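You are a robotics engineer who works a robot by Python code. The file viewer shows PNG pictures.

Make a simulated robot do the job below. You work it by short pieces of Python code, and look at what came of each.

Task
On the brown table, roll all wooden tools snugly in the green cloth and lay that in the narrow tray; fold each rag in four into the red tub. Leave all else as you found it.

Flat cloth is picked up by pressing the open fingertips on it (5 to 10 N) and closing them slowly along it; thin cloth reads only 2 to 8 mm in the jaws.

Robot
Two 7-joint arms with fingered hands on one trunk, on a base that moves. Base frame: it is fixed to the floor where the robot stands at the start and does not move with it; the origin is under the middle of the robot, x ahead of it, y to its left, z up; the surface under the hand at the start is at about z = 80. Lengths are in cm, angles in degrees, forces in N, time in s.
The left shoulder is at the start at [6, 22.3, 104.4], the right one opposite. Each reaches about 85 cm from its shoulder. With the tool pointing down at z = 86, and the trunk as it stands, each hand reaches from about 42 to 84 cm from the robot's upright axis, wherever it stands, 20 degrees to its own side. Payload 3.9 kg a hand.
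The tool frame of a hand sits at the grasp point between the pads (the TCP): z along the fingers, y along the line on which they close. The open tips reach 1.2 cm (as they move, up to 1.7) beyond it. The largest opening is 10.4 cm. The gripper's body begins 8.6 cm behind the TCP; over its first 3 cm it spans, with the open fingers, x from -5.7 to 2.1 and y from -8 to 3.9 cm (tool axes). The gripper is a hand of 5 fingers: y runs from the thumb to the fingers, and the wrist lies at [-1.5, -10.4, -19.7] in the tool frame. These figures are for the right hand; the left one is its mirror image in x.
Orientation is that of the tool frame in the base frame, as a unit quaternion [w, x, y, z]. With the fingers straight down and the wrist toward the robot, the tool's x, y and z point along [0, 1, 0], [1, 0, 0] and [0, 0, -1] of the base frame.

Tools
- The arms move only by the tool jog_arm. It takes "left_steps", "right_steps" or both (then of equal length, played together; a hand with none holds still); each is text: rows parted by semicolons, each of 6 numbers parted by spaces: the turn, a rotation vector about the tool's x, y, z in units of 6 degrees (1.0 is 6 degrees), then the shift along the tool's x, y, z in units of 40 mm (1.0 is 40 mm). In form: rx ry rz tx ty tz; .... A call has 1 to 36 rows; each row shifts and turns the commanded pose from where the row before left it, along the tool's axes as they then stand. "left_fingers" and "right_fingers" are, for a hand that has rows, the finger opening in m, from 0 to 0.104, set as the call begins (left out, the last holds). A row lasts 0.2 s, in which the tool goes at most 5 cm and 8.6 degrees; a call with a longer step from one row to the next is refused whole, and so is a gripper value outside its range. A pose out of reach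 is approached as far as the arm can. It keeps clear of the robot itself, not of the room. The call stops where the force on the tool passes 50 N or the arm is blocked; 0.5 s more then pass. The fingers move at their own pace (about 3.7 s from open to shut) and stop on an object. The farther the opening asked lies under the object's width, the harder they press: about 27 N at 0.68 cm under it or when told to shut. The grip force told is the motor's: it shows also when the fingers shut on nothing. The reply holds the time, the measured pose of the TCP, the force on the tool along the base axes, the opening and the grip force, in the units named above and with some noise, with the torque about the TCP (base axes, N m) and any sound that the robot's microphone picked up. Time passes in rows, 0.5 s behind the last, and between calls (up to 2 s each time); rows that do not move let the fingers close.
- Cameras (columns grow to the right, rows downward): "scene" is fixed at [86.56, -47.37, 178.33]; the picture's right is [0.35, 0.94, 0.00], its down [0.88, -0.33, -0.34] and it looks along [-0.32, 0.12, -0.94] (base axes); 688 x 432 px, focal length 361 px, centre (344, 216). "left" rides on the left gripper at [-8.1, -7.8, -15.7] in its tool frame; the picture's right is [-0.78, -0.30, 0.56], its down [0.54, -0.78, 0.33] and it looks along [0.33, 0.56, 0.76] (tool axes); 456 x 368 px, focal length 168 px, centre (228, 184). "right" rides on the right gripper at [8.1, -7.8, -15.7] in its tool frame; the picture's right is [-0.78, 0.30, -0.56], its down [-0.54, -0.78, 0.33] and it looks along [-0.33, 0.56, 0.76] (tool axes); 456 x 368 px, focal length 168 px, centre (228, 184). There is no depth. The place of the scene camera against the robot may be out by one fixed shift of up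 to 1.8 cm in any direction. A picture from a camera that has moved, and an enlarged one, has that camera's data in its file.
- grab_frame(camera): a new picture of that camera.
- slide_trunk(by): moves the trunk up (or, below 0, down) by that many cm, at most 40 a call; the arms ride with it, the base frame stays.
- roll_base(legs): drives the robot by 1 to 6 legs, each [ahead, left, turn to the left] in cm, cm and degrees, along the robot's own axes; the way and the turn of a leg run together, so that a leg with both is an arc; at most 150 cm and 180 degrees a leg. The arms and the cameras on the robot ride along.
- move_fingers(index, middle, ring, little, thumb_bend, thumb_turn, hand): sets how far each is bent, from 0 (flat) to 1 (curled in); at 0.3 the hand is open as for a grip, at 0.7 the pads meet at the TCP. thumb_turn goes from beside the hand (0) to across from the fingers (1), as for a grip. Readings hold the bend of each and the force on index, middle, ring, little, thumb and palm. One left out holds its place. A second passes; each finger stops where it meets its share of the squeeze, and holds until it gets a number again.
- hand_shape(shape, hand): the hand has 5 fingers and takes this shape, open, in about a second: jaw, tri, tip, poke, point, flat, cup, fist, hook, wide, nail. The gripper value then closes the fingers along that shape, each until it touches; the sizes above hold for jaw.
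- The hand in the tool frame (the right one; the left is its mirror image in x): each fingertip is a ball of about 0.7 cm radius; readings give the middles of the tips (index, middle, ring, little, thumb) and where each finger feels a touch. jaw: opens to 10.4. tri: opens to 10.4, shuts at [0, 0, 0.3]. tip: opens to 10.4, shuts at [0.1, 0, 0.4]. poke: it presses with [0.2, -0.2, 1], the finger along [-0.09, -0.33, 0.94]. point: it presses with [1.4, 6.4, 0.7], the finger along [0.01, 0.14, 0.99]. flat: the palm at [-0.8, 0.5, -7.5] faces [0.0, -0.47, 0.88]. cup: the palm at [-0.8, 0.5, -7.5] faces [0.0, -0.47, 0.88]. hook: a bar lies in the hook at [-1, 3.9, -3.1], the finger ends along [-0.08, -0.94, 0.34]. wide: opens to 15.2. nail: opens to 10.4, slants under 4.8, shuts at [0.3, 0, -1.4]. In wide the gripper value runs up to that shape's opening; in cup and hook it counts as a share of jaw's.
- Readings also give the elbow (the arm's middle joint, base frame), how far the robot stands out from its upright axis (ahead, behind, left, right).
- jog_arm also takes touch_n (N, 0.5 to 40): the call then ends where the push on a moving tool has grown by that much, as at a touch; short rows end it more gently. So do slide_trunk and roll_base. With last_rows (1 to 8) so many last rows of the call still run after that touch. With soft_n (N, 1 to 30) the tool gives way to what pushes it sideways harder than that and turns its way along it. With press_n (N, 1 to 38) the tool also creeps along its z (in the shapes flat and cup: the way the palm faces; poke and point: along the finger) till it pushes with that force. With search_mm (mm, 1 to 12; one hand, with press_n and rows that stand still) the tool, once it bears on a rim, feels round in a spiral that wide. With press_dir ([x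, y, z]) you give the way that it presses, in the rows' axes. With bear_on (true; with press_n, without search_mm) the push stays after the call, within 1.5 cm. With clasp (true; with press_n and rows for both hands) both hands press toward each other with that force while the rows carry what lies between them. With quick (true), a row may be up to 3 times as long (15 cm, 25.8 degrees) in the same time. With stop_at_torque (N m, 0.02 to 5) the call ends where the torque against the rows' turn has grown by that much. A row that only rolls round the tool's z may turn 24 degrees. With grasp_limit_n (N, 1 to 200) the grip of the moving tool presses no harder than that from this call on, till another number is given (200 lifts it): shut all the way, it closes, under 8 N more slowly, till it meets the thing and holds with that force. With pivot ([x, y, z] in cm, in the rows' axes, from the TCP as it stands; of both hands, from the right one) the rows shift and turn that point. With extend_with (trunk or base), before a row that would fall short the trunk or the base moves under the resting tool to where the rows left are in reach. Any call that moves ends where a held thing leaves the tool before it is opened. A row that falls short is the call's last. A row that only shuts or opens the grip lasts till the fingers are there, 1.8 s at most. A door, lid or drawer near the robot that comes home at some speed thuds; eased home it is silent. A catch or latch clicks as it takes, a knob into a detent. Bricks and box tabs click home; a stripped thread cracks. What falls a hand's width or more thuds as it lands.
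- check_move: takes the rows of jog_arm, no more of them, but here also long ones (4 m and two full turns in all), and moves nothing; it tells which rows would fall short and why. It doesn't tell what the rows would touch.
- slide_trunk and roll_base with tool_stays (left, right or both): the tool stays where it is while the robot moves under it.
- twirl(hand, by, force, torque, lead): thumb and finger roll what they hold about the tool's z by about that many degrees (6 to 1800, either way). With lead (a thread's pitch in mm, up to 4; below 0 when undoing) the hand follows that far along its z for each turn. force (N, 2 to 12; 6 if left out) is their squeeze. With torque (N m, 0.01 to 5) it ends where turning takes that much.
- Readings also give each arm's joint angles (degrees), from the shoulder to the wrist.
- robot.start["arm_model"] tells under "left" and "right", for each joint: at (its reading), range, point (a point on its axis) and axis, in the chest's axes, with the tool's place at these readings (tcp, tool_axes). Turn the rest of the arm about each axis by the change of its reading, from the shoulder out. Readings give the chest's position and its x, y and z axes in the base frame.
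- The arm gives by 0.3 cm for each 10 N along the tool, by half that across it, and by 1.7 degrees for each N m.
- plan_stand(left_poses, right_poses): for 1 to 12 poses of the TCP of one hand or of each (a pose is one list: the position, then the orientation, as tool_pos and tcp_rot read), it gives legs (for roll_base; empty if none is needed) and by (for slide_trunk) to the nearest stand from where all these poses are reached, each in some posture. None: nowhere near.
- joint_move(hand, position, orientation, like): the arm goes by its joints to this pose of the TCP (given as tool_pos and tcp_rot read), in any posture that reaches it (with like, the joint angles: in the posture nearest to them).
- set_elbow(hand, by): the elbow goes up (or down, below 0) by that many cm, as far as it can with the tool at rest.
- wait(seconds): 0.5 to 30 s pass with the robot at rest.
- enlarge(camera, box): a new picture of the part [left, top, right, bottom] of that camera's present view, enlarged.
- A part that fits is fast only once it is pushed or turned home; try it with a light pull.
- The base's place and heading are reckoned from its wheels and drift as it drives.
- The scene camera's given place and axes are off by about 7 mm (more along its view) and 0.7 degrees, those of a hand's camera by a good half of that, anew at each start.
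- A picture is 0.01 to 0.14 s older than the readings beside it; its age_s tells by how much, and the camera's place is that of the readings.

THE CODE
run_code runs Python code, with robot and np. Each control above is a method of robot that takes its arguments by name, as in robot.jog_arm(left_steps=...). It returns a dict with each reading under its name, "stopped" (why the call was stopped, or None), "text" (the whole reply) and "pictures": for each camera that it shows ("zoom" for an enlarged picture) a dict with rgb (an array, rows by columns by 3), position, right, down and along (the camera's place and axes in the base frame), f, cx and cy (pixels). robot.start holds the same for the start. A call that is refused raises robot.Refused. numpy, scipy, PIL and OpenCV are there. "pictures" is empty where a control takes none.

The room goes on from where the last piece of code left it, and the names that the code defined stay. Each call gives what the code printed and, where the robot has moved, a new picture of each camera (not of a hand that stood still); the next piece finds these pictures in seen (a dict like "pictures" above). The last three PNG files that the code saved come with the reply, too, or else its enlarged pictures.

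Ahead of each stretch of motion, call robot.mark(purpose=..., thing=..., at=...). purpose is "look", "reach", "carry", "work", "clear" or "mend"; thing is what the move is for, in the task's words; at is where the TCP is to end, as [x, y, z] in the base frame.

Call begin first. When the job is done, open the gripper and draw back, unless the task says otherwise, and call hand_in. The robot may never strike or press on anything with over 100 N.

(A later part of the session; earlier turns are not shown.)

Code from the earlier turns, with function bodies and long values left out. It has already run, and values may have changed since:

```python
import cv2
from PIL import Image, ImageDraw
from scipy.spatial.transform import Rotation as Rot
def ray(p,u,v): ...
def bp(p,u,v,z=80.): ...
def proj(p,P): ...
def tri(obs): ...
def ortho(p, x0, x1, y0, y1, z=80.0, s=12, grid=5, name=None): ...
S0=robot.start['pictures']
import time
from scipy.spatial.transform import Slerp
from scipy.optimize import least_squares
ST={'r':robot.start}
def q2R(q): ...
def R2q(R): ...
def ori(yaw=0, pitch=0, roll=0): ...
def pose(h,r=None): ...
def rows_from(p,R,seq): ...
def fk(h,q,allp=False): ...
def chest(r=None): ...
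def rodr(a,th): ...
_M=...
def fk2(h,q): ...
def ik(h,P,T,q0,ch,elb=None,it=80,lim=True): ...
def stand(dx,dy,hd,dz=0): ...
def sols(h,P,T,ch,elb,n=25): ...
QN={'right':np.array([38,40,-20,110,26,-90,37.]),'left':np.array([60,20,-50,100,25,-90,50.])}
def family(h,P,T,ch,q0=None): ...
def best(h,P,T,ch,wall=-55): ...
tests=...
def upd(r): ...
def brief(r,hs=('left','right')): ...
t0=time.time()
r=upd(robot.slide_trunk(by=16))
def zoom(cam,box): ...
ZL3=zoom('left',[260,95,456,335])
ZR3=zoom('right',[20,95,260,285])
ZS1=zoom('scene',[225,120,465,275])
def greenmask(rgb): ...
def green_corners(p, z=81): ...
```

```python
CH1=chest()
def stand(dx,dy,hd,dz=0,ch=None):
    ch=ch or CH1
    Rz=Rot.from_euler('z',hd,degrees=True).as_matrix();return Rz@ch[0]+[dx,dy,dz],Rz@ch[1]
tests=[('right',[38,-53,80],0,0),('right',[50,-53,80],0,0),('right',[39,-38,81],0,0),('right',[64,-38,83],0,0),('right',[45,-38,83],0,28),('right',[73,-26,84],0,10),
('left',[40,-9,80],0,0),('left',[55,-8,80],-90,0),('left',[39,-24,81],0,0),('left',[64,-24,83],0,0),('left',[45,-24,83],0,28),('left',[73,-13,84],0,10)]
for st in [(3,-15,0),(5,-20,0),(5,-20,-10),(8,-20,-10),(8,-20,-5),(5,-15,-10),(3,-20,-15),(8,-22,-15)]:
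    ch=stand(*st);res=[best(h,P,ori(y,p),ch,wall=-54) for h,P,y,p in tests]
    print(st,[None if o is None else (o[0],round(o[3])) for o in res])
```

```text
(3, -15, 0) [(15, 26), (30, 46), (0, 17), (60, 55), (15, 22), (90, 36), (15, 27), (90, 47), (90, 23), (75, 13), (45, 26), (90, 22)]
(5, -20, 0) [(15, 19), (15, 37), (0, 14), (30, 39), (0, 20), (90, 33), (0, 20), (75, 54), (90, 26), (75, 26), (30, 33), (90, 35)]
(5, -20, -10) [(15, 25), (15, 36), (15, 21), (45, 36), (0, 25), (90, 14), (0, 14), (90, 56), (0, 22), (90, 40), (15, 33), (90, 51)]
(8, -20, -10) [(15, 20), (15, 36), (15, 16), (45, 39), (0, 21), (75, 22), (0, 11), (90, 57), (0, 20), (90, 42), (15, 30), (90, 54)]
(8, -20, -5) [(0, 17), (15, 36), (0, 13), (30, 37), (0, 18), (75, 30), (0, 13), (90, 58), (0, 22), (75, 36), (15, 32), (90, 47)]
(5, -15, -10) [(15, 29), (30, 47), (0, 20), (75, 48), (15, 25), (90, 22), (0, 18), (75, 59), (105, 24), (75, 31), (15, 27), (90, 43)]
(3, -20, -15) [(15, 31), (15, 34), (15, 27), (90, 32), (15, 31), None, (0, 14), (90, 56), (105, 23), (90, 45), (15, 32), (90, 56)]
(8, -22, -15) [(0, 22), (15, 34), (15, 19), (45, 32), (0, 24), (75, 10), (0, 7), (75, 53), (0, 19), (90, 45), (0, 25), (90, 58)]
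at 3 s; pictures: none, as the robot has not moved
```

```python
STAND=(5,-18,-5)
Rz=Rot.from_euler('z',STAND[2],degrees=True).as_matrix()
def tolocal(P,T): return Rz.T@(np.array(P,float)-[STAND[0],STAND[1],0]),Rz.T@T
Pl,Tl=tolocal([39,-51,96],ori(-2))
print(Pl)
fam=family('right',Pl,Tl,CH1)
for o in fam: print(o[0],o[1].round(0),o[2].round(0),round(o[3]))
q0=np.array(ST['r']['right_joint angles']);q1=fam[1][1]
c,C=CH1
for s in np.linspace(0,1,11):
    P,T,pts,_=fk2('right',q0+(q1-q0)*s)
    print(round(s,1),'tcp',(c+C@P).round(0),'elb',(c+C@pts[3]).round(0),'wr',(c+C@pts[5]).round(0),'cam',(c+C@(P+T@[8.1,-7.8,-15.7])).round(0))
```

```text
[ 36.74675925 -29.91112978  96.        ]
0 [  15.    5.   20.  136.   16. -115.  -13.] [ 11. -26.  90.] 0
15 [  11.   18.   14.  136.   26. -110.    2.] [  9. -33.  91.] 5
30 [   8.   31.    9.  136.   34. -103.   15.] [  7. -40.  94.] 8
45 [  6.  44.   3. 136.  40. -94.  26.] [  5. -45.  98.] 8
60 [  6.  58.  -4. 136.  45. -85.  37.] [  5. -50. 104.] 8
75 [ 11.  71. -16. 136.  47. -74.  47.] [  5. -53. 111.] 8
90 [ 46.  82. -56. 136.  48. -64.  58.] [  6. -55. 118.] 8
105 [ 132.   78. -148.  136.   46.  -53.   69.] [  8. -54. 125.] -1
120 [ 148.   66. -170.  136.   41.  -43.   83.] [ 11. -52. 132.] -23
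135 [ 150.   53. -179.  136.   32.  -35.  101.] [ 13. -48. 138.] -32
0.0 tcp [ 38. -46. 112.] elb [ -2. -54. 129.] wr [ 27. -47. 132.] cam [ 30. -38. 128.]
0.1 tcp [ 43. -33. 115.] elb [  1. -55. 126.] wr [ 29. -45. 129.] cam [ 32. -35. 132.]
0.2 tcp [ 45. -25. 123.] elb [  4. -55. 121.] wr [ 30. -42. 127.] cam [ 34. -36. 135.]
0.3 tcp [ 45. -24. 132.] elb [  6. -55. 117.] wr [ 31. -40. 125.] cam [ 35. -39. 135.]
0.4 tcp [ 46. -28. 137.] elb [  8. -53. 112.] wr [ 31. -38. 124.] cam [ 36. -43. 131.]
0.5 tcp [ 48. -35. 137.] elb [  9. -51. 108.] wr [ 31. -36. 122.] cam [ 37. -44. 124.]
0.6 tcp [ 49. -42. 132.] elb [ 10. -49. 104.] wr [ 30. -34. 121.] cam [ 37. -42. 117.]
0.7 tcp [ 49. -44. 122.] elb [ 10. -45. 100.] wr [ 30. -33. 120.] cam [ 35. -36. 111.]
0.8 tcp [ 47. -43. 111.] elb [ 10. -42.  96.] wr [ 29. -33. 119.] cam [ 33. -30. 109.]
0.9 tcp [ 43. -37. 102.] elb [ 10. -38.  93.] wr [ 28. -32. 117.] cam [ 30. -25. 110.]
1.0 tcp [ 37. -30.  96.] elb [  9. -33.  91.] wr [ 26. -32. 116.] cam [ 29. -22. 112.]
at 3 s; pictures: none, as the robot has not moved
```

```python
Pl,Tl=tolocal([41,-50,93],ori(-2))
fam=family('right',Pl,Tl,CH1);print(fam[1])
r=upd(robot.joint_move(hand='right',position=[float(x) for x in Pl],orientation=R2q(Tl),like=[float(x) for x in fam[1][1]]));brief(r);print(r['stands out'],r['chest position'])
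```

```text
(15, array([   8.61178975,   16.17359353,   10.32600665,  131.70701903,
         21.46321831, -103.29689809,    1.34965905]), array([  7.5869183 , -31.8451943 ,  90.64456952]), 11.703101909231648)
t 7.8 stopped: None
  left pos [52.72, -6.96, 109.43] F [0.2, 0.4, 0.4] w 10.37 gf 0.0 ff [0.0, 0.0, 0.0, 0.1, 0.0, 0.1] elb [33.6, 20.3, 115.3] q [78, 0, -59, 83, 34, -104, 62]
  right pos [38.7, -28.71, 92.97] F [-0.3, -0.2, 0.1] w 10.37 gf 0.0 ff [0.0, 0.1, 0.1, 0.0, 0.0, 0.0] elb [6.1, -43.1, 96.5] q [7, 40, -2, 132, 33, -92, 24]
[60.0, 35.0, 28.0, 51.0] [-2.44, -0.19, 121.47]
at 8 s; pictures: scene, right
```

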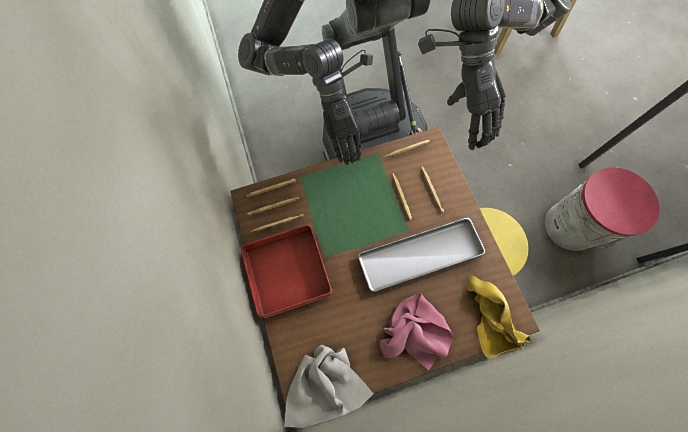

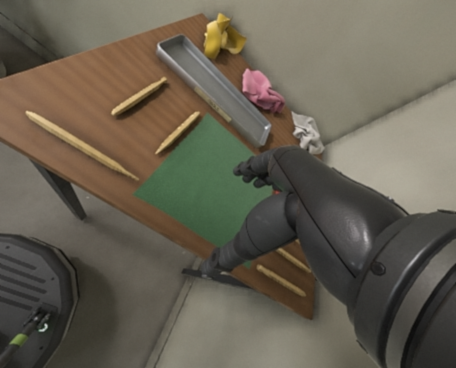

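```python
S2={k:dict(v) for k,v in seen.items()}
for st in [(5,-10,-10),(8,-10,-15),(8,-8,-20),(10,-10,-20),(8,-12,-15),(10,-6,-25),(8,-12,-10)]:
    ch=stand(*st);print(st)
    rr=[]
    for h,P,y,p in tests:
        f=family(h,P,ori(y,p),ch);d={o[0]:o for o in f}
        if h=='right': rr.append('R'+'/'.join('%d:%d'%(round(d[s][2][1]),round(d[s][3])) if s in d else '-' for s in (30,60)))
        else: rr.append('L'+'/'.join('%d'%(round(d[s][3])) if s in d else '-' for s in (30,60,90)))
    print('   ',' '.join(rr))
```

```text
(5, -10, -10)
    R-46:35/-56:35 R-49:48/-57:57 R-45:22/-56:22 R-43:37/-49:49 R-44:26/-55:26 R-35:21/-38:27 L19/18/24 L34/52/56 L13/13/22 L14/20/21 L23/12/10 L25/33/35
(8, -10, -15)
    R-45:34/-55:34 R-48:47/-57:55 R-45:20/-56:20 R-43:35/-50:46 R-43:25/-55:25 R-35:19/-39:26 L15/12/18 L32/52/54 L7/8/18 L21/29/31 L16/4/3 L32/43/46
(8, -8, -20)
    R-44:40/-54:40 R-47:47/-54:62 R-43:25/-54:25 R-41:31/-47:41 R-41:29/-52:29 R-33:14/-36:19 L12/9/15 L33/51/51 L6/6/17 L23/32/34 L13/2/1 L34/45/50
(10, -10, -20)
    R-45:34/-55:34 R-48:47/-56:55 R-44:20/-56:20 R-43:32/-49:43 R-43:25/-54:25 R-35:16/-39:22 L11/8/13 L31/45/45 L3/3/14 L27/31/38 L10/-2/-3 L37/42/48
(8, -12, -15)
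    R-47:31/-57:31 R-50:47/-58:52 R-47:20/-58:19 R-45:34/-51:45 R-46:24/-57:24 R-36:17/-40:23 L15/14/15 L31/51/53 L7/7/17 L24/33/35 L16/4/2 L34/46/49
(10, -6, -25)
    R-42:42/-51:44 R-45:46/-52:62 R-40:26/-51:26 R-39:29/-45:38 R-38:31/-49:31 R-31:12/-35:17 L6/4/11 L34/43/43 L2/3/14 L26/29/38 L8/-3/-3 L37/39/45
(8, -12, -10)
    R-46:28/-57:28 R-50:46/-59:48 R-47:16/-58:16 R-45:38/-52:51 R-46:21/-57:21 R-38:23/-42:31 L18/16/18 L31/51/57 L9/9/19 L19/27/28 L19/7/5 L29/39/42
at 8 s; pictures: none, as the robot has not moved
```

```python
r=upd(robot.roll_base(legs=[[5,-11,-10]]));brief(r);print(r['robot x, y, heading'],r['stands out'],r['chest position'],r['right_tcp_rot'])
ZS2=zoom('scene',[225,120,465,275]);ZR4=zoom('right',[50,70,300,290]);ZL4=zoom('left',[130,60,420,300])
for n,p in dict(s=ZS2,l=ZL4,r=ZR4).items():
    try: print(n,{k:v[0].round(2).tolist() for k,v in green_corners(p).items()},p['position'])
    except Exception as e: print(e)
ortho(ZR4,30,75,-68,5,z=81.5,s=14,name='a.png');ortho(ZL4,30,75,-68,5,z=81.5,s=14,name='b.png');ortho(ZS2,30,75,-68,5,z=81.5,s=14,name='c.png')
```

```text
t 9.8 stopped: None
  left pos [54.52, -27.05, 109.44] F [0.4, 0.6, 0.4] w 10.37 gf 0.0 ff [0.0, 0.0, 0.0, 0.1, 0.0, 0.0] elb [40.4, 3.0, 115.3] q [78, 0, -59, 83, 34, -104, 62]
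  right pos [36.93, -46.07, 92.98] F [-0.3, 0.2, -0.4] w 10.37 gf 0.1 ff [0.0, 0.0, 0.0, 0.0, 0.0, 0.0] elb [2.3, -54.7, 96.5] q [7, 40, -2, 132, 33, -92, 24]
[3.7, -11.17, -9.7] [60.0, 35.0, 29.0, 51.0] [1.33, -10.93, 121.47] [-0.001, 0.748, 0.663, -0.001]
s {'FL': [64.2, -19.17], 'FR': [63.21, -44.13], 'NL': [32.35, -13.35], 'NR': [32.6, -48.71]} [ 86.56 -47.36 178.33]
l {'FL': [63.84, -19.84], 'FR': [62.85, -44.65]} [ 45.38 -33.8  125.11]
r {'FR': [63.6, -44.21], 'NR': [37.88, -43.21]} [ 30.22 -37.   108.69]
at 10 s; pictures: scene, right, left, a.png, b.png, c.png
```

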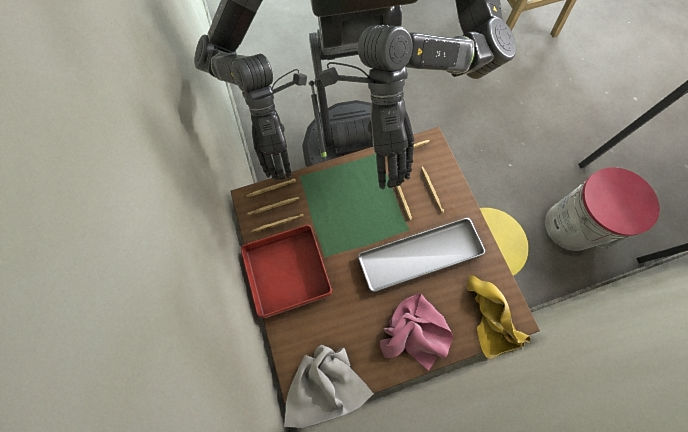

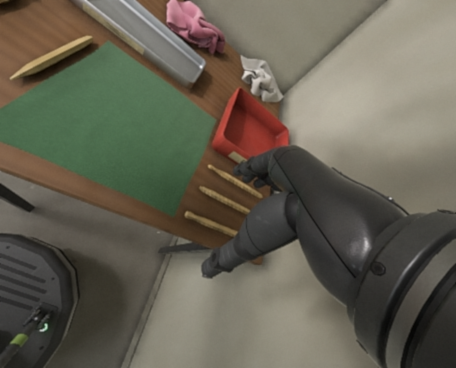

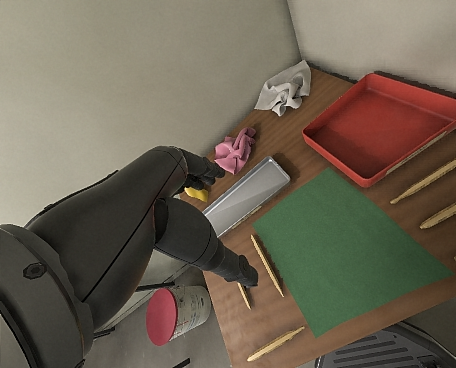

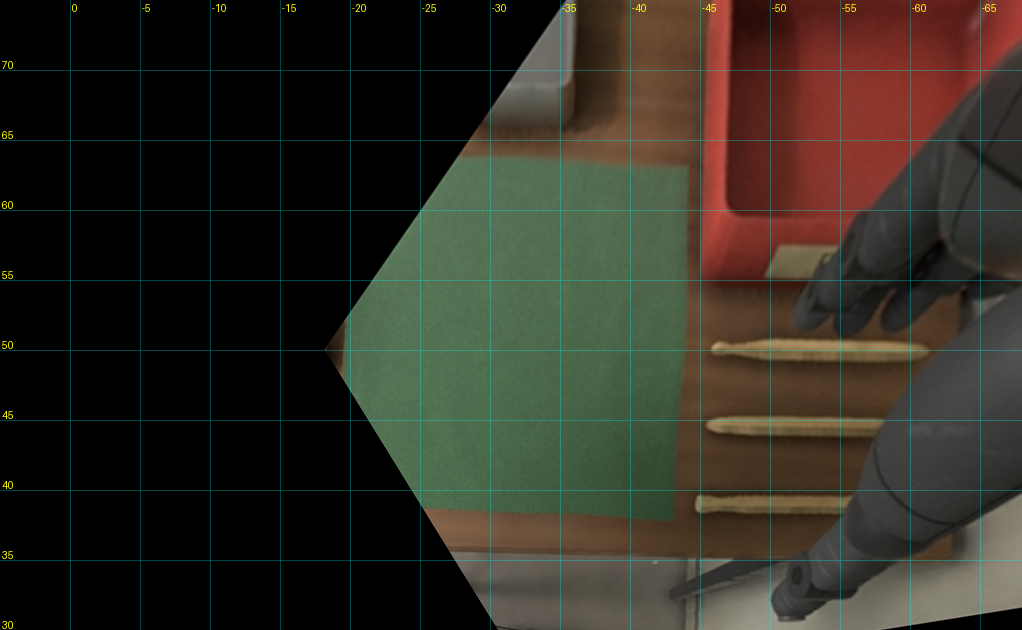

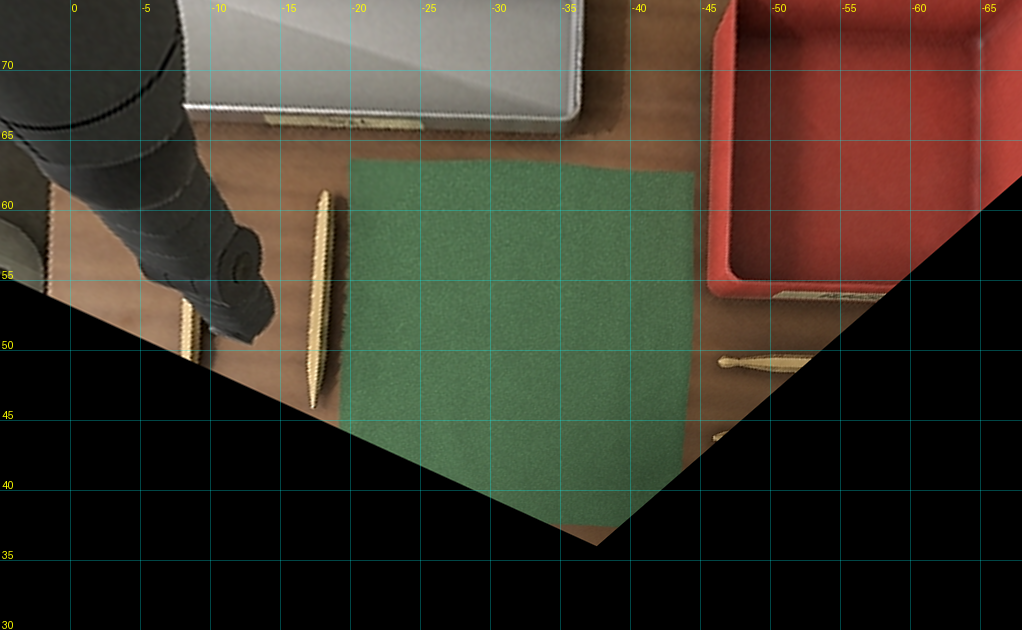

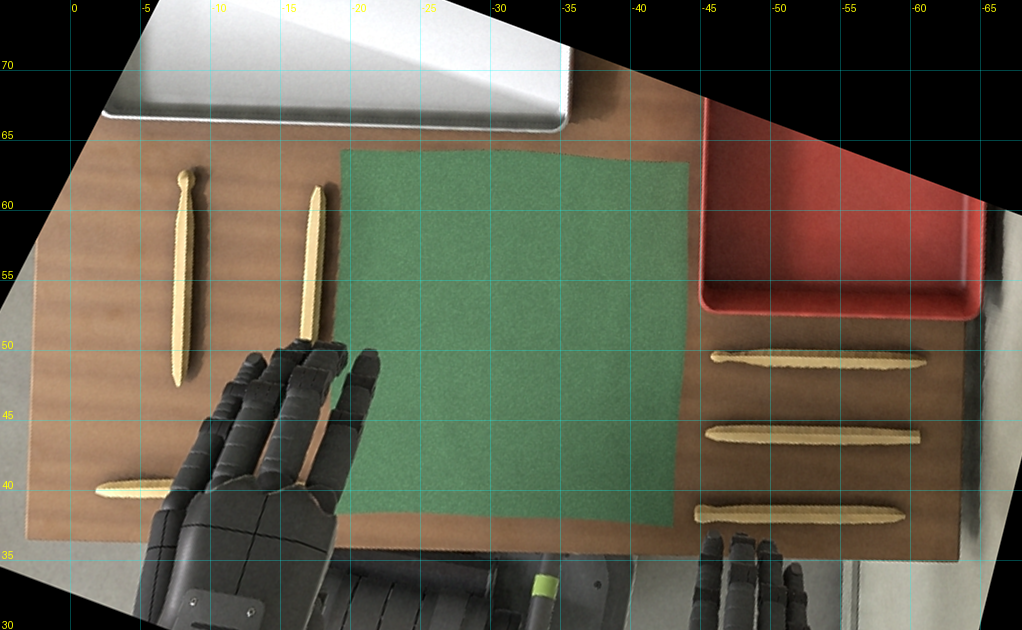

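```python
from scipy.interpolate import PchipInterpolator
def curve(p0,R0,wps):
    Ps=[np.array(p0,float)];Rs=[R0]
    for w in wps:
        Ps.append(np.array(w[0],float));Rs.append(Rs[-1] if w[1] is None else w[1])
    d=[max(np.linalg.norm(Ps[i+1]-Ps[i]),np.degrees(Rot.from_matrix(Rs[i].T@Rs[i+1]).magnitude())*.5,1e-3) for i in range(len(Ps)-1)]
    s=np.r_[0,np.cumsum(d)];f=PchipInterpolator(s,np.array(Ps),axis=0);sl=Slerp(s,Rot.from_matrix(Rs))
    return s[-1],f,sl
def ease(n):
    v=np.minimum(1,np.minimum(np.arange(1,n+1),np.arange(n,0,-1))/2.5);return np.cumsum(v)/v.sum()
def sample(cv,n):
    L,f,sl=cv;u=np.clip(ease(n)*L,0,L);return list(zip(f(u),sl(u).as_matrix()))
def steps_ok(p,R,seq,v,w):
    for p2,R2 in seq:
        if np.linalg.norm(p2-p)>v or np.degrees(Rot.from_matrix(R.T@R2).magnitude())>w:return False
        p,R=p2,R2
    return True
def plan(L=None,R=None,v=3.6,w=8.0,nmin=1):
    hs={h:x for h,x in (('left',L),('right',R)) if x is not None};cv={h:curve(*pose(h),x) for h,x in hs.items()}
    for n in range(nmin,200):
        sq={h:sample(cv[h],n) for h in hs}
        if all(steps_ok(*pose(h),sq[h],v,w) for h in hs):return sq
def predict(sq):
    for h,s in sq.items():
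        q=np.array(ST['r'][h+'_joint angles']);ch=chest();o=[]
        for P,T in s:
            q,e,E,m=ik(h,P,T,q,ch,it=20);o.append((e,m,E[1],E[2]))
        o=np.array(o);print(h,'n',len(s),'err',o[:,0].max().round(2),'margin',o[:,1].min().round(0),'elb ymin',o[:,2].min().round(1),'end',q.round(0),E.round(0))
def check(sq):
    kw={h+'_steps':rows_from(*pose(h),s[:36]) for h,s in sq.items()}
    t=robot.check_move(**kw)['text'];return '\n'.join(l for l in t.split('\n') if 'fingertips' not in l)
def run(sq,lf=None,rf=None,quiet=False,**kw):
    n=len(next(iter(sq.values())));st={h:pose(h) for h in sq}
    for i in range(0,n,36):
        a={}
        for h,s in sq.items():
            a[h+'_steps']=rows_from(*(st[h] if i==0 else s[i-1]),s[i:i+36])
        if lf is not None and i==0:a['left_fingers']=lf/100
        if rf is not None and i==0:a['right_fingers']=rf/100
        r=upd(robot.jog_arm(**a,**kw))
        if r['stopped']:break
    if not quiet or r['stopped']:brief(r,list(sq))
    return r
def go(L=None,R=None,lf=None,rf=None,v=3.6,w=8.0,nmin=1,quiet=False,**kw):
    return run(plan(L,R,v,w,nmin),lf,rf,quiet,**kw)
def still(hs,n,lf=None,rf=None,quiet=False,**kw):
    return run({h:[pose(h)]*n for h in hs},lf,rf,quiet,**kw)
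def tips(h,r=None):
    r=r or ST['r'];p,R=pose(h,r);return p+np.array(r[h+'_fingertips'])@R.T
TL=dict(R1=([38.5,-52.1],-0.7),R2=([44.1,-53.0],-1),R3=([49.55,-53.5],-1.3),L1=([39.9,-10.0],-0.5),L2=([53.7,-17.6],-92),L3=([55,-8.3],-92))
sq=plan(L=[([39.9,-10.0,85],ori(-.5))],R=[([38.5,-52.1,85],ori(-.7))]);predict(sq);print(check(sq))
robot.mark(purpose='reach',thing='wooden tools',at=[38.5,-52.1,81])
r=upd(robot.hand_shape(shape='nail',hand='right'));r=upd(robot.hand_shape(shape='nail',hand='left'))
print(r['right_fingertips'],r['right_gripper_width'])
```

```text
left n 11 err 0.0 margin 6.0 elb ymin 3.7 end [  43.   30.  -77.  125.   11. -103.   87.] [ 31.  21. 100.]
right n 11 err 0.0 margin 13.0 elb ymin -55.0 end [ -1.  42.   2. 115.  40. -71.   6.] [ -1. -55.  97.]
every row is in reach
[[0.01, 5.85, 0.21], [-0.95, -0.36, -4.68], [-2.53, -0.68, -5.53], [-3.63, -0.78, -6.2], [0.01, -5.95, 0.19]] 9.83
at 12 s; pictures: scene, right, left
```

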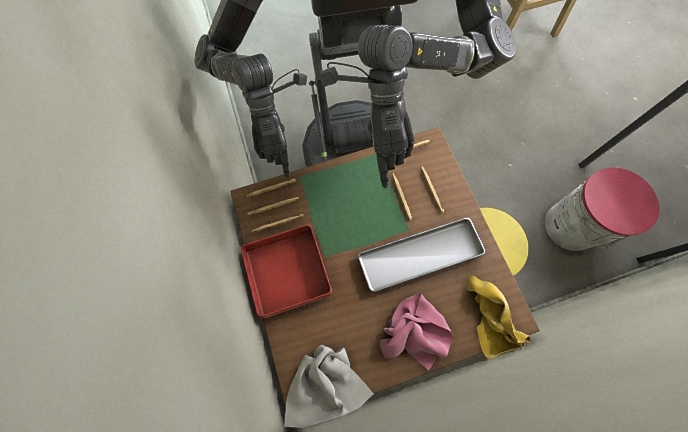

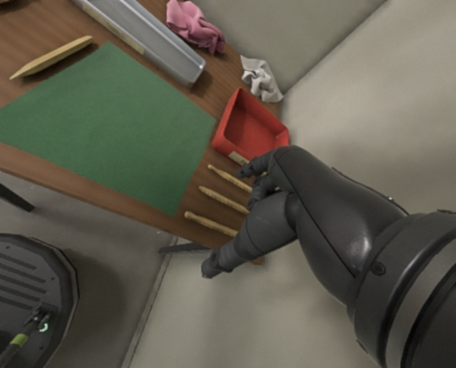

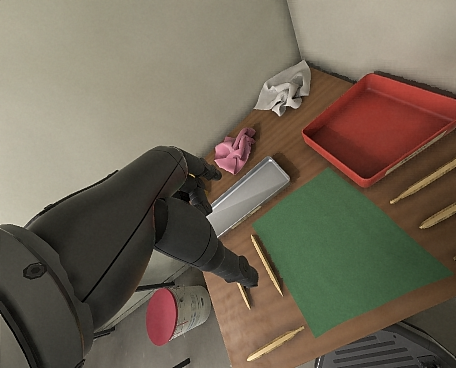

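```python
r=upd(robot.set_elbow(hand='right',by=-3));brief(r,['right'])
r=go(L=[([39.9,-10.0,84.5],ori(-.5))],R=[([38.5,-52.1,84.5],ori(-.7))],lf=2.5,rf=2.5,nmin=13)
print(r['right_fingertips'],r['left_fingertips'],r['stands out']);print(tips('right').round(2),tips('left').round(2))
```

```text
t 12.6 stopped: None
  right pos [36.92, -46.16, 92.95] F [-0.4, -0.1, -0.2] w 9.83 gf 0.1 ff [0.1, 0.0, 0.1, 0.0, 0.1, 0.0] elb [3.3, -50.5, 93.6] q [7, 30, 3, 132, 29, -97, 15]
t 16.2 stopped: None
  left pos [39.77, -9.94, 84.61] F [0.4, -0.2, 0.5] w 2.51 gf 0.1 ff [0.1, 0.1, 0.0, 0.0, 0.0, 0.1] elb [36.2, 21.2, 106.4] q [60, 31, -96, 126, 20, -98, 104]
  right pos [38.43, -52.08, 84.57] F [-0.6, -0.1, -0.3] w 2.54 gf 0.0 ff [0.0, 0.0, 0.0, 0.1, 0.1, 0.0] elb [-0.3, -51.2, 93.9] q [0, 32, 7, 115, 36, -76, -1]
[[0.18, 1.99, -1.42], [-0.95, -0.36, -4.68], [-2.53, -0.68, -5.53], [-3.63, -0.78, -6.2], [0.3, -2.04, -1.47]] [[-0.15, 2.03, -1.34], [0.91, -0.37, -4.68], [2.54, -0.67, -5.55], [3.58, -0.86, -6.22], [-0.2, -1.98, -1.53]] [47.0, 35.0, 44.0, 47.0]
[[ 40.42 -51.94  85.99]
 [ 38.06 -53.04  89.25]
 [ 37.71 -54.62  90.09]
 [ 37.6  -55.72  90.76]
 [ 36.4  -51.75  86.04]] [[ 41.79 -10.11  85.96]
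 [ 39.39  -9.03  89.29]
 [ 39.11  -7.39  90.16]
 [ 38.92  -6.35  90.83]
 [ 37.78 -10.12  86.13]]
at 16 s; pictures: scene, right, left
```

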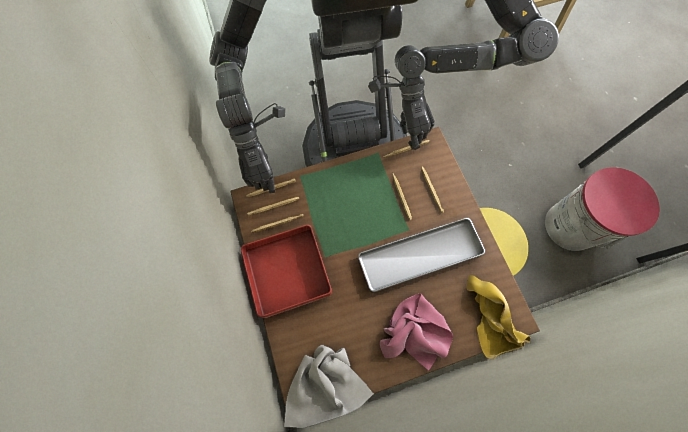

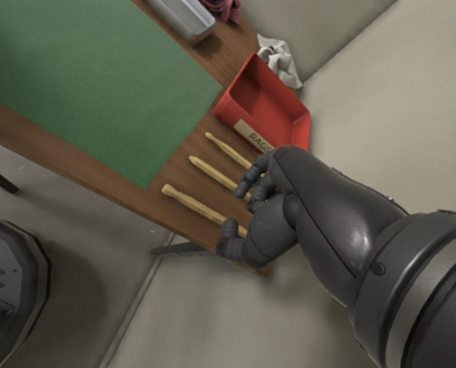

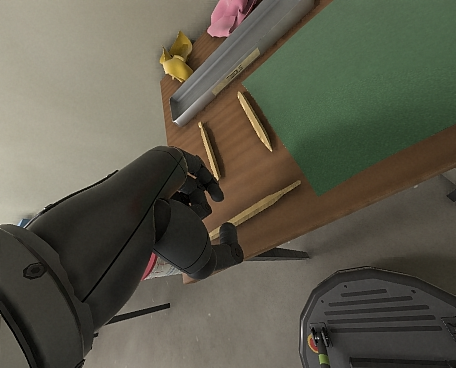

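```python
def overlay(p,pts=(),lines=(),scale=2,name=None):
    I=Image.fromarray(p['rgb']).resize((p['rgb'].shape[1]*scale,p['rgb'].shape[0]*scale),Image.BICUBIC);d=ImageDraw.Draw(I)
    for P,r_ in pts:
        u,v=proj(p,P)*scale;rr=max(2,r_*p['f']*scale/((np.array(P)-p['position'])@p['along']));d.ellipse([u-rr,v-rr,u+rr,v+rr],outline=(255,0,0))
    for A,B in lines:
        d.line([tuple(proj(p,A)*scale),tuple(proj(p,B)*scale)],fill=(0,255,255))
    if name:I.save(name)
    return I
def tline(k,z=81.55):
    c,y=TL[k];d=np.array([-np.sin(np.radians(y)),np.cos(np.radians(y)),0])*7.6;c=np.array([*c,z]);return c-d,c+d
zr=zoom('right',[140,130,300,280]);zl=zoom('left',[160,130,320,280])
overlay(zr,[(t,.7) for t in tips('right')],[tline(k) for k in TL if k[0]=='R'],name='a.png')
overlay(zl,[(t,.7) for t in tips('left')],[tline(k) for k in TL if k[0]=='L'],name='b.png')
zs=zoom('scene',[225,100,465,255]);overlay(zs,[(t,.7) for t in list(tips('left'))+list(tips('right'))],[tline(k) for k in TL],name='c.png');
```

```text
at 16 s; pictures: a.png, b.png, c.png
```

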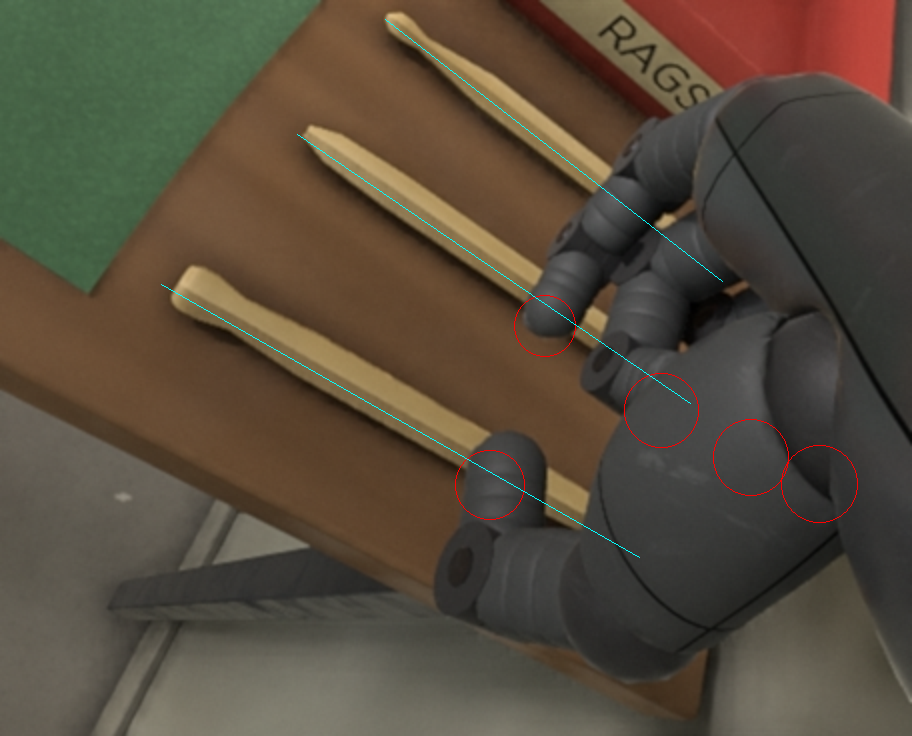

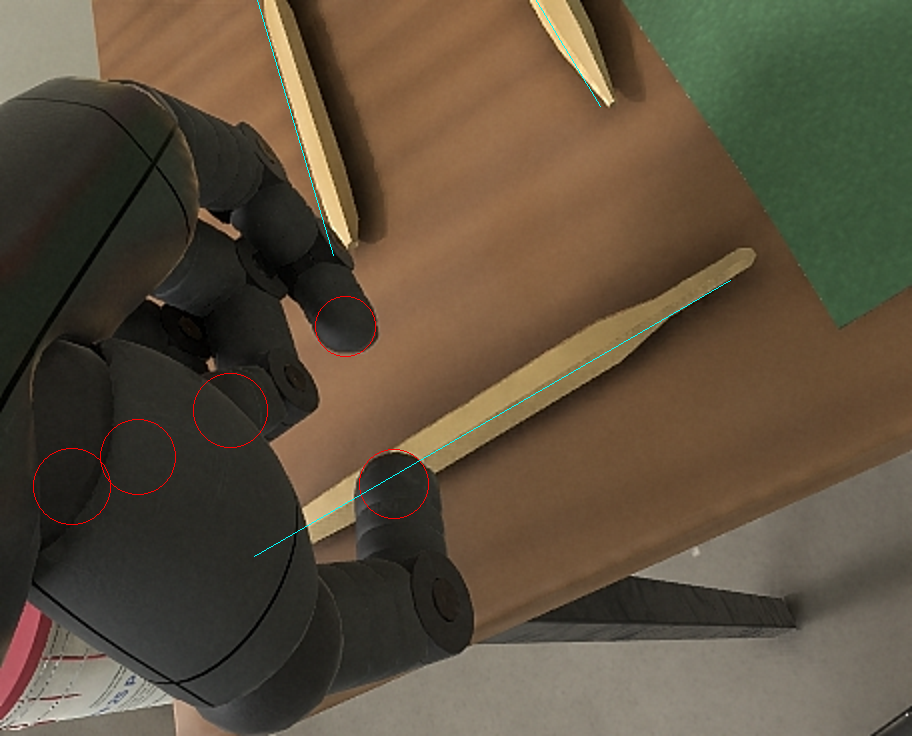

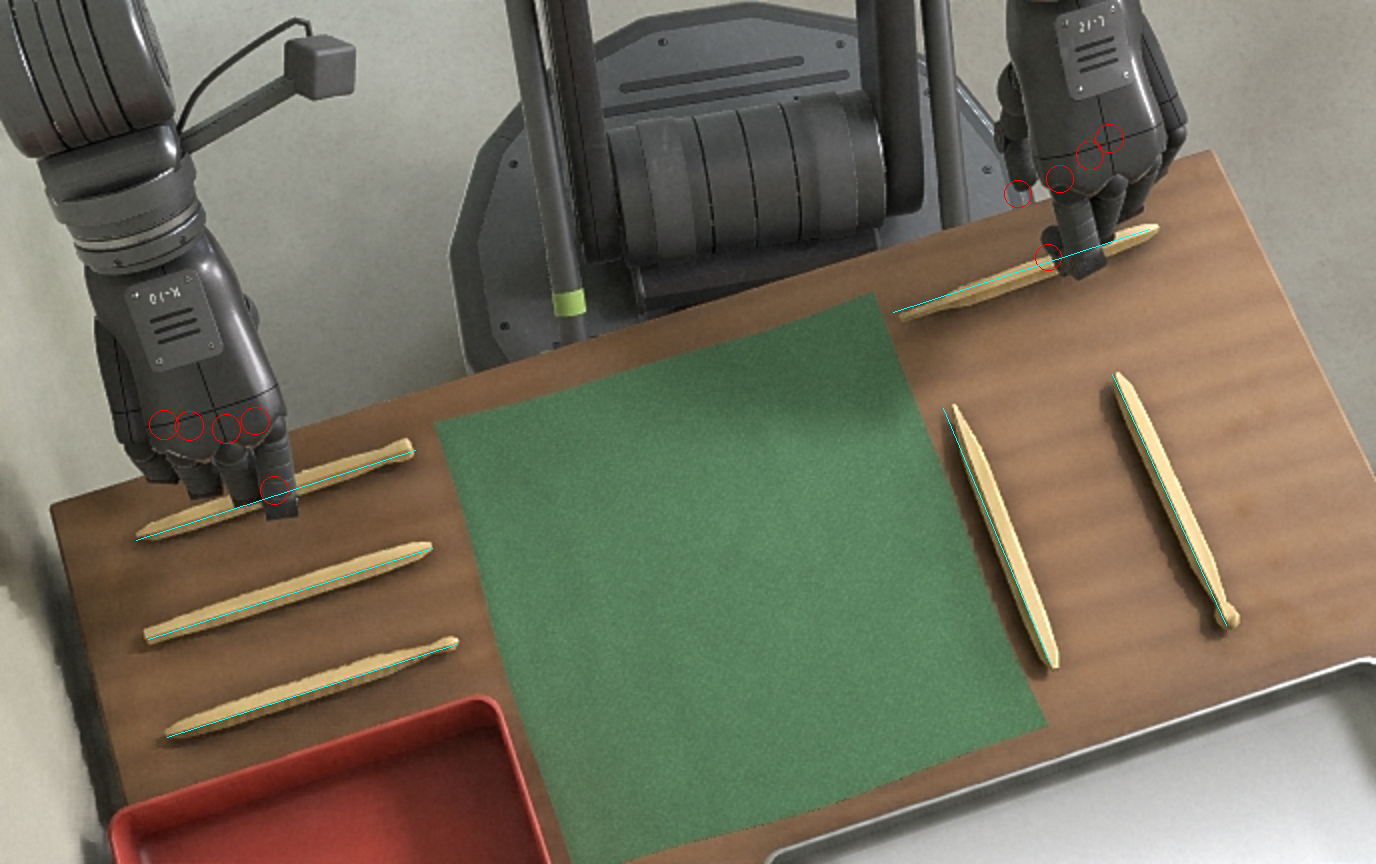

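```python
r=go(L=[([39.9,-10.0,80.9],ori(-.5))],R=[([38.5,-52.3,80.9],ori(-.7))],v=1.2)
r=still(['left','right'],4,press_n=3);print(tips('right')[[0,4]].round(2),tips('left')[[0,4]].round(2))
r=still(['left','right'],6,lf=0,rf=0,press_n=3,grasp_limit_n=5);print(tips('right')[[0,4]].round(2),tips('left')[[0,4]].round(2))
print(r['text'])
```

```text
t 17.7 stopped: None
  left pos [39.96, -9.99, 80.91] F [-0.1, 0.3, 0.2] w 2.51 gf 0.1 ff [0.0, 0.0, 0.1, 0.1, 0.1, 0.0] elb [35.2, 21.2, 104.8] q [57, 31, -98, 121, 15, -94, 104]
  right pos [38.52, -52.36, 80.89] F [-0.6, -0.2, -0.3] w 2.54 gf 0.0 ff [0.0, 0.1, 0.0, 0.0, 0.0, 0.0] elb [-1.2, -50.3, 93.4] q [-2, 31, 6, 110, 35, -70, -4]
t 19.0 stopped: None
  left pos [39.92, -10.0, 80.42] F [0.3, 0.3, 0.2] w 2.51 gf 0.0 ff [0.0, 0.0, 0.1, 0.1, 0.0, 0.0] elb [35.1, 21.1, 104.5] q [56, 30, -98, 120, 15, -93, 104]
  right pos [38.54, -52.33, 80.33] F [-0.2, -0.3, 0.1] w 2.54 gf 0.0 ff [0.0, 0.0, 0.0, 0.0, 0.0, 0.1] elb [-1.3, -50.1, 93.3] q [-2, 31, 6, 110, 34, -69, -4]
[[ 40.53 -52.16  81.75]
 [ 36.5  -52.    81.8 ]] [[ 41.94 -10.17  81.77]
 [ 37.93 -10.18  81.94]]
t 22.6 stopped: None
  left pos [40.02, -9.96, 80.35] F [1.5, 0.6, 3.5] w 0.0 gf 5.5 ff [0.1, 0.0, 0.1, 0.1, 0.1, 0.0] elb [35.0, 21.2, 104.5] q [56, 31, -98, 120, 15, -93, 104]
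  right pos [38.57, -52.32, 80.27] F [0.2, 0.2, 4.3] w 0.0 gf 4.5 ff [0.0, 0.0, 0.0, 0.0, 0.0, 0.1] elb [-1.2, -50.1, 93.3] q [-2, 31, 6, 109, 35, -69, -4]
[[ 38.88 -51.87  81.65]
 [ 37.79 -52.07  81.91]] [[ 40.31 -10.48  81.91]
 [ 39.11 -10.26  81.96]]
t: 22.6
left_tool_pos: [40.02, -9.96, 80.35]
left_tcp_rot: [0.002, 0.71, 0.704, 0.001]
left_force: [1.5, 0.6, 3.5]
left_mean force: [1.55, 0.86, 3.5]
left_wrist_torque: [-0.09, 0.07, -0.03]
left_gripper_width: 0.0
left_gripper_force: 5.5
left_shape: nail
left_bend: [0.77, 1.0, 1.0, 1.0, 1.0, 1.0]
left_finger forces: [0.1, 0.0, 0.1, 0.1, 0.1, 0.0]
left_fingertips: [[-0.52, 0.3, -1.56], [0.87, -0.25, -5.74], [2.51, -0.54, -6.42], [3.81, -0.61, -6.92], [-0.31, -0.9, -1.61]]
left_joint angles: [55.9, 30.6, -98.1, 119.9, 14.6, -93.0, 104.1]
left_elbow: [35.0, 21.2, 104.5]
right_tool_pos: [38.57, -52.32, 80.27]
right_tcp_rot: [0.002, 0.71, 0.704, -0.001]
right_force: [0.2, 0.2, 4.3]
right_mean force: [0.69, 0.06, 2.98]
right_wrist_torque: [0.02, -0.03, -0.01]
right_gripper_width: 0.0
right_gripper_force: 4.5
right_shape: nail
right_bend: [0.77, 1.0, 1.0, 1.0, 1.0, 1.0]
right_finger forces: [0.0, 0.0, 0.0, 0.0, 0.0, 0.1]
right_fingertips: [[0.45, 0.31, -1.38], [-0.79, -0.29, -5.65], [-2.54, -0.51, -6.41], [-3.57, -0.55, -6.91], [0.24, -0.78, -1.64]]
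right_joint angles: [-2.5, 30.6, 5.7, 109.3, 34.6, -69.1, -4.4]
right_elbow: [-1.2, -50.1, 93.3]
left joints allow a turn about the tool's z of: [90.0, -70.0]
right joints allow a turn about the tool's z of: [230.0, -190.0]
trunk travel left (down, up): [-32.9, 6.2]
robot x, y, heading: [3.7, -11.16, -9.7]
stands out: [46.0, 35.0, 44.0, 46.0]
chest position: [1.23, -10.82, 121.47]
chest axes: [[0.9849, -0.1726, -0.0154], [0.1726, 0.985, 0.0006], [0.0151, -0.0032, 0.9999]]
at 23 s; pictures: scene, right, left
```

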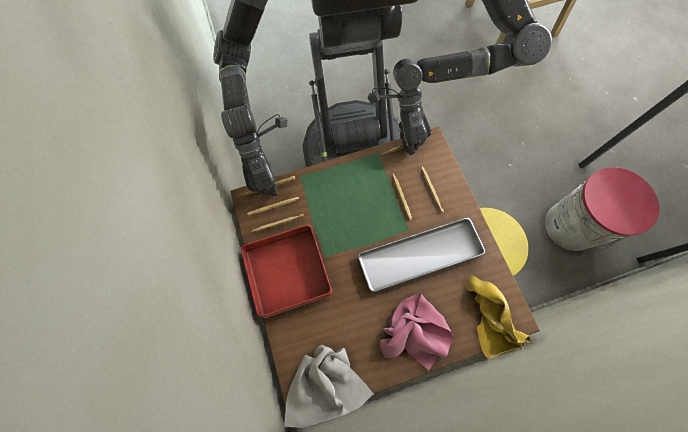

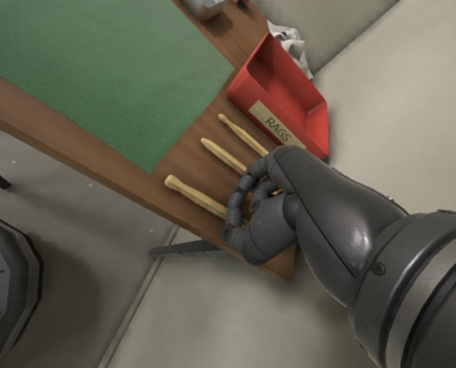

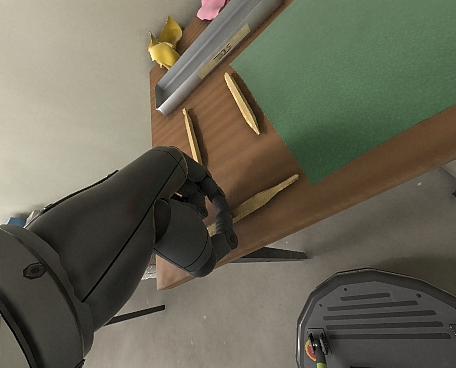

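```python
zr=zoom('right',[150,150,290,270]);zl=zoom('left',[170,150,310,270])
overlay(zr,name='a.png');overlay(zl,name='b.png')
zs=zoom('scene',[225,100,465,255]);overlay(zs,[],[tline(k) for k in TL],name='c.png');
for n,p in dict(l=seen['left'],r=seen['right']).items():
    for z in (80,80.5,81):
        try: print(n,z,{k:v[0].round(2).tolist() for k,v in green_corners(p,z).items()})
        except Exception as e: print(e)
```

```text
l 80 {'FL': [65.87, -20.14], 'NL': [38.27, -18.95]}
l 80.5 {'FL': [64.82, -20.1], 'NL': [38.08, -18.91]}
l 81 {'FL': [63.76, -20.01], 'NL': [37.87, -18.9]}
r 80 {'FR': [65.37, -44.16], 'NR': [38.22, -43.19]}
r 80.5 {'FR': [64.3, -44.15], 'NR': [37.98, -43.2]}
r 81 {'FR': [63.2, -44.15], 'NR': [37.75, -43.23]}
at 23 s; pictures: a.png, b.png, c.png
```

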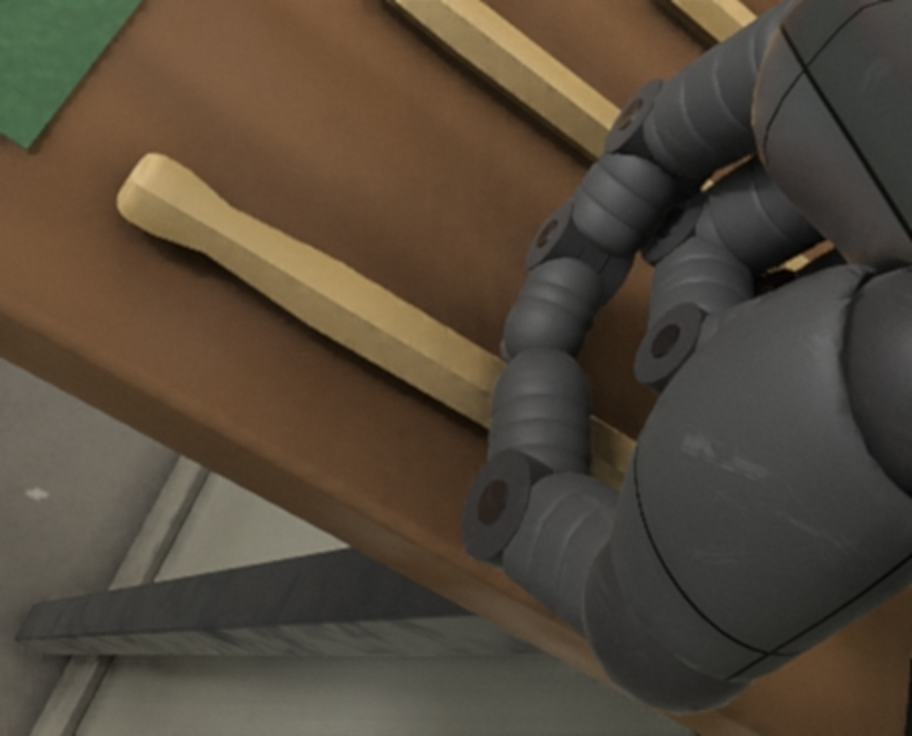

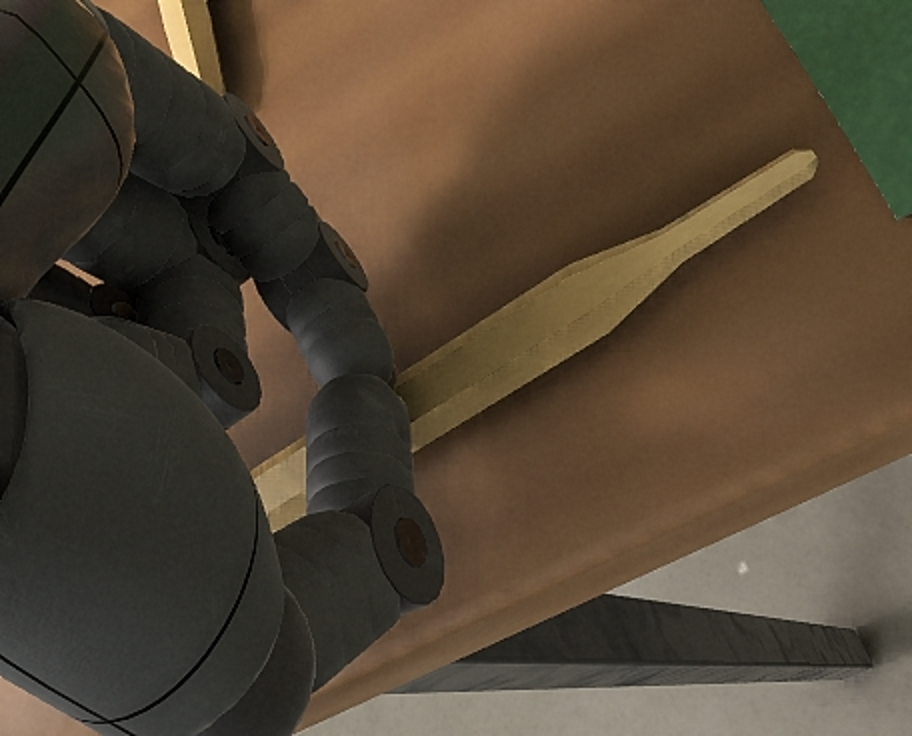

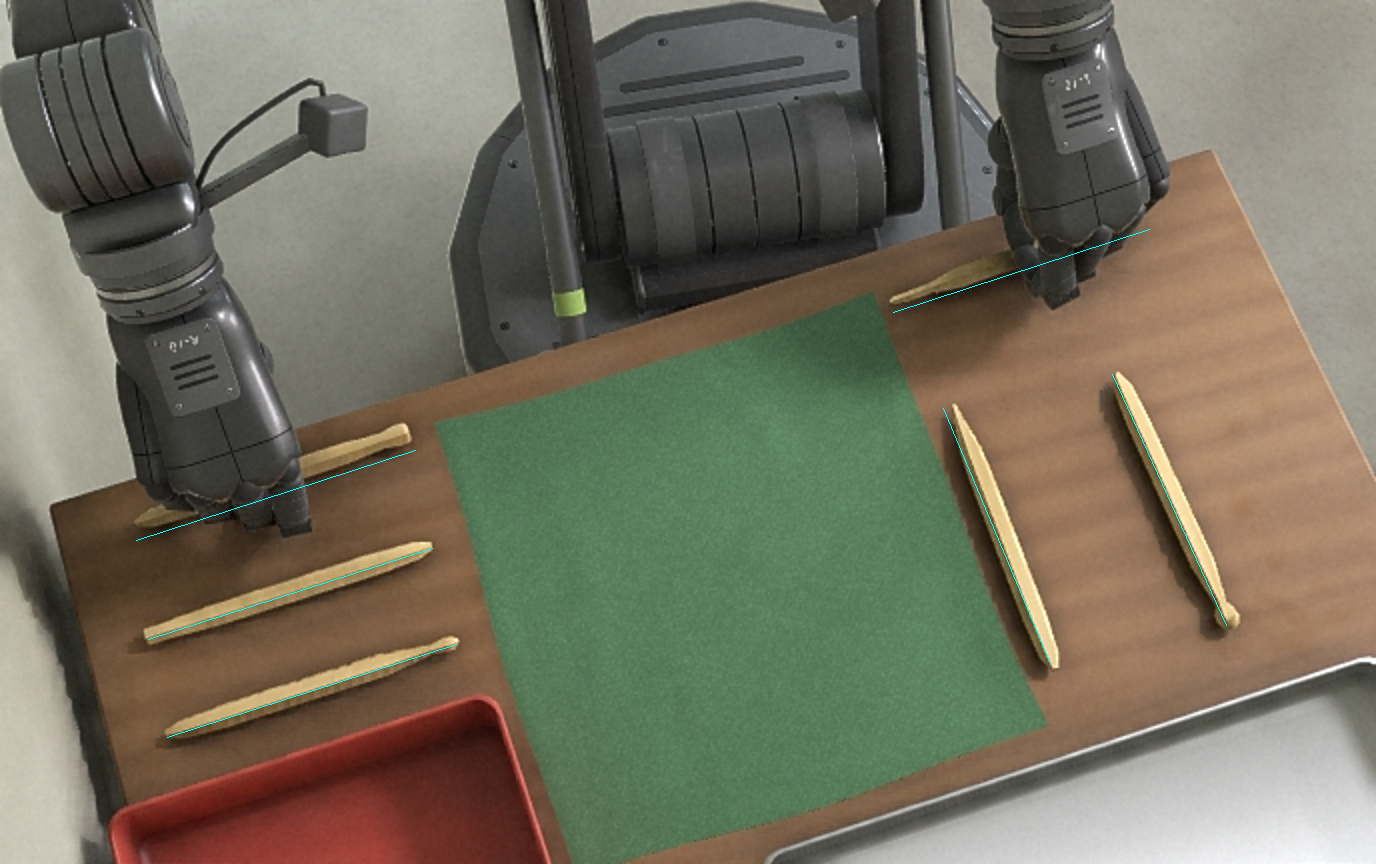

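```python
S3={k:dict(v) for k,v in seen.items()}
OBS=[]
def addobs(cam,p,ep,names=None):
    try:g=green_corners(p,80.7)
    except Exception as e: return
    for k,v in g.items():
        if names is None or k in names: OBS.append((cam,p,ep,k,v[1]))
addobs('scene',ZS1,0);addobs('left',S0['left'],0);addobs('right',S0['right'],0);addobs('left',ZL3,0);addobs('right',ZR3,0);addobs('right',S2['right'],0,['FL','NL'])
addobs('left',ZL4,1);addobs('right',ZR4,1);addobs('left',S3['left'],1);addobs('right',S3['right'],1)
def corr(p,x):
    B=np.array([p['right'],p['down'],p['along']]).T;B2=B@Rot.from_rotvec(x[3:6],degrees=True).as_matrix()
    q=dict(p);q['position']=np.array(p['position'])+B@x[:3];q['right'],q['down'],q['along']=B2.T;return q
names=['FL','FR','NL','NR'];c0=np.array([[64.2,-19.7],[63.3,-44.2],[38,-18.6],[37.5,-43.2]])
# fingertip sightings (direction in camera axes), from the earlier overlays
fR=167.6*456/160*0+ (167.6*368/150)
def res(x,det=False):
    cal=dict(scene=x[0:6],left=x[6:12],right=x[12:18]);dr=x[18:21];z=x[21];C=c0+x[22:30].reshape(4,2);o=[]
    for cam,p,ep,k,uv in OBS:
        P=np.r_[C[names.index(k)],z]
        if ep==0 and cam!='scene': P=Rot.from_euler('z',dr[2],degrees=True).as_matrix()@P+[dr[0],dr[1],0]
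        e=(proj(corr(p,cal[cam]),P)-uv)/p['f']*np.linalg.norm(P-p['position'])/.06;o+=list(e)
    for cam,sg,off in (('right',1,[(2,-7),(8,-8)]),('left',-1,[(.5,-1.5),(1,1.5)])):
        p=dict(position=np.array([8.1*sg,-7.8,-15.7]),right=np.array([-.7765,.2969*sg,-.5557*sg]),down=np.array([-.5345*sg,-.7773,.3317]),along=np.array([-.3335*sg,.5547,.7624]),f=fR,cx=0,cy=0)
        for P,of,sig in zip(([.18*sg,2,-1.4],[.25*sg,-2,-1.5]),off,(2,4)):
            o+=list((proj(corr(p,cal[cam]),P)-proj(p,P)-of)/sig)
    o+=list(x[0:3]/1.)+list(x[3:6]/.45)+list(x[6:9]/.25)+list(x[9:12]/.25)+list(x[12:15]/.25)+list(x[15:18]/.25)+list(dr/[.3,.3,.3])
    return np.array(o)
s=least_squares(res,np.r_[np.zeros(21),80.7,np.zeros(8)]);x=s.x
print(len(OBS),np.sqrt(np.mean(s.fun**2)));print(x[:18].reshape(3,6).round(2),x[18:22].round(2),(c0+x[22:].reshape(4,2)).round(2))
print(np.sqrt(np.diag(np.linalg.inv(s.jac.T@s.jac))).round(2))
CAL=dict(scene=x[0:6].copy(),left=x[6:12].copy(),right=x[12:18].copy())
def Z(cam,box): return corr(zoom(cam,box),CAL[cam])
def G(cam): return corr(robot.grab_frame(camera=cam)['pictures'][cam],CAL[cam])
ortho(corr(zs,CAL['scene']),33,66,-65,0,z=80.6,s=16,name='c.png',grid=2);
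ortho(corr(S3['right'],CAL['right']),33,66,-65,-35,z=80.6,s=16,name='a.png',grid=2);
ortho(corr(S3['left'],CAL['left']),33,66,-30,0,z=80.6,s=16,name='b.png',grid=2);
```

```text
24 0.6631958859579696
[[ 0.13  0.05  0.88 -0.27 -0.14 -0.31]
 [-0.08  0.13  0.82  0.02 -0.24 -0.31]
 [ 0.03  0.36 -0.04 -0.11 -0.35 -0.08]] [ 1.700e-01 -3.100e-01  5.000e-02  8.046e+01] [[ 64.37 -19.42]
 [ 63.53 -44.27]
 [ 38.31 -18.44]
 [ 37.54 -43.35]]
[0.53 0.52 0.25 0.28 0.29 0.15 0.08 0.07 0.11 0.11 0.11 0.1  0.07 0.07
 0.11 0.11 0.07 0.08 0.06 0.09 0.09 0.11 0.1  0.08 0.1  0.08 0.09 0.07
 0.08 0.07]
at 23 s; pictures: c.png, a.png, b.png
```

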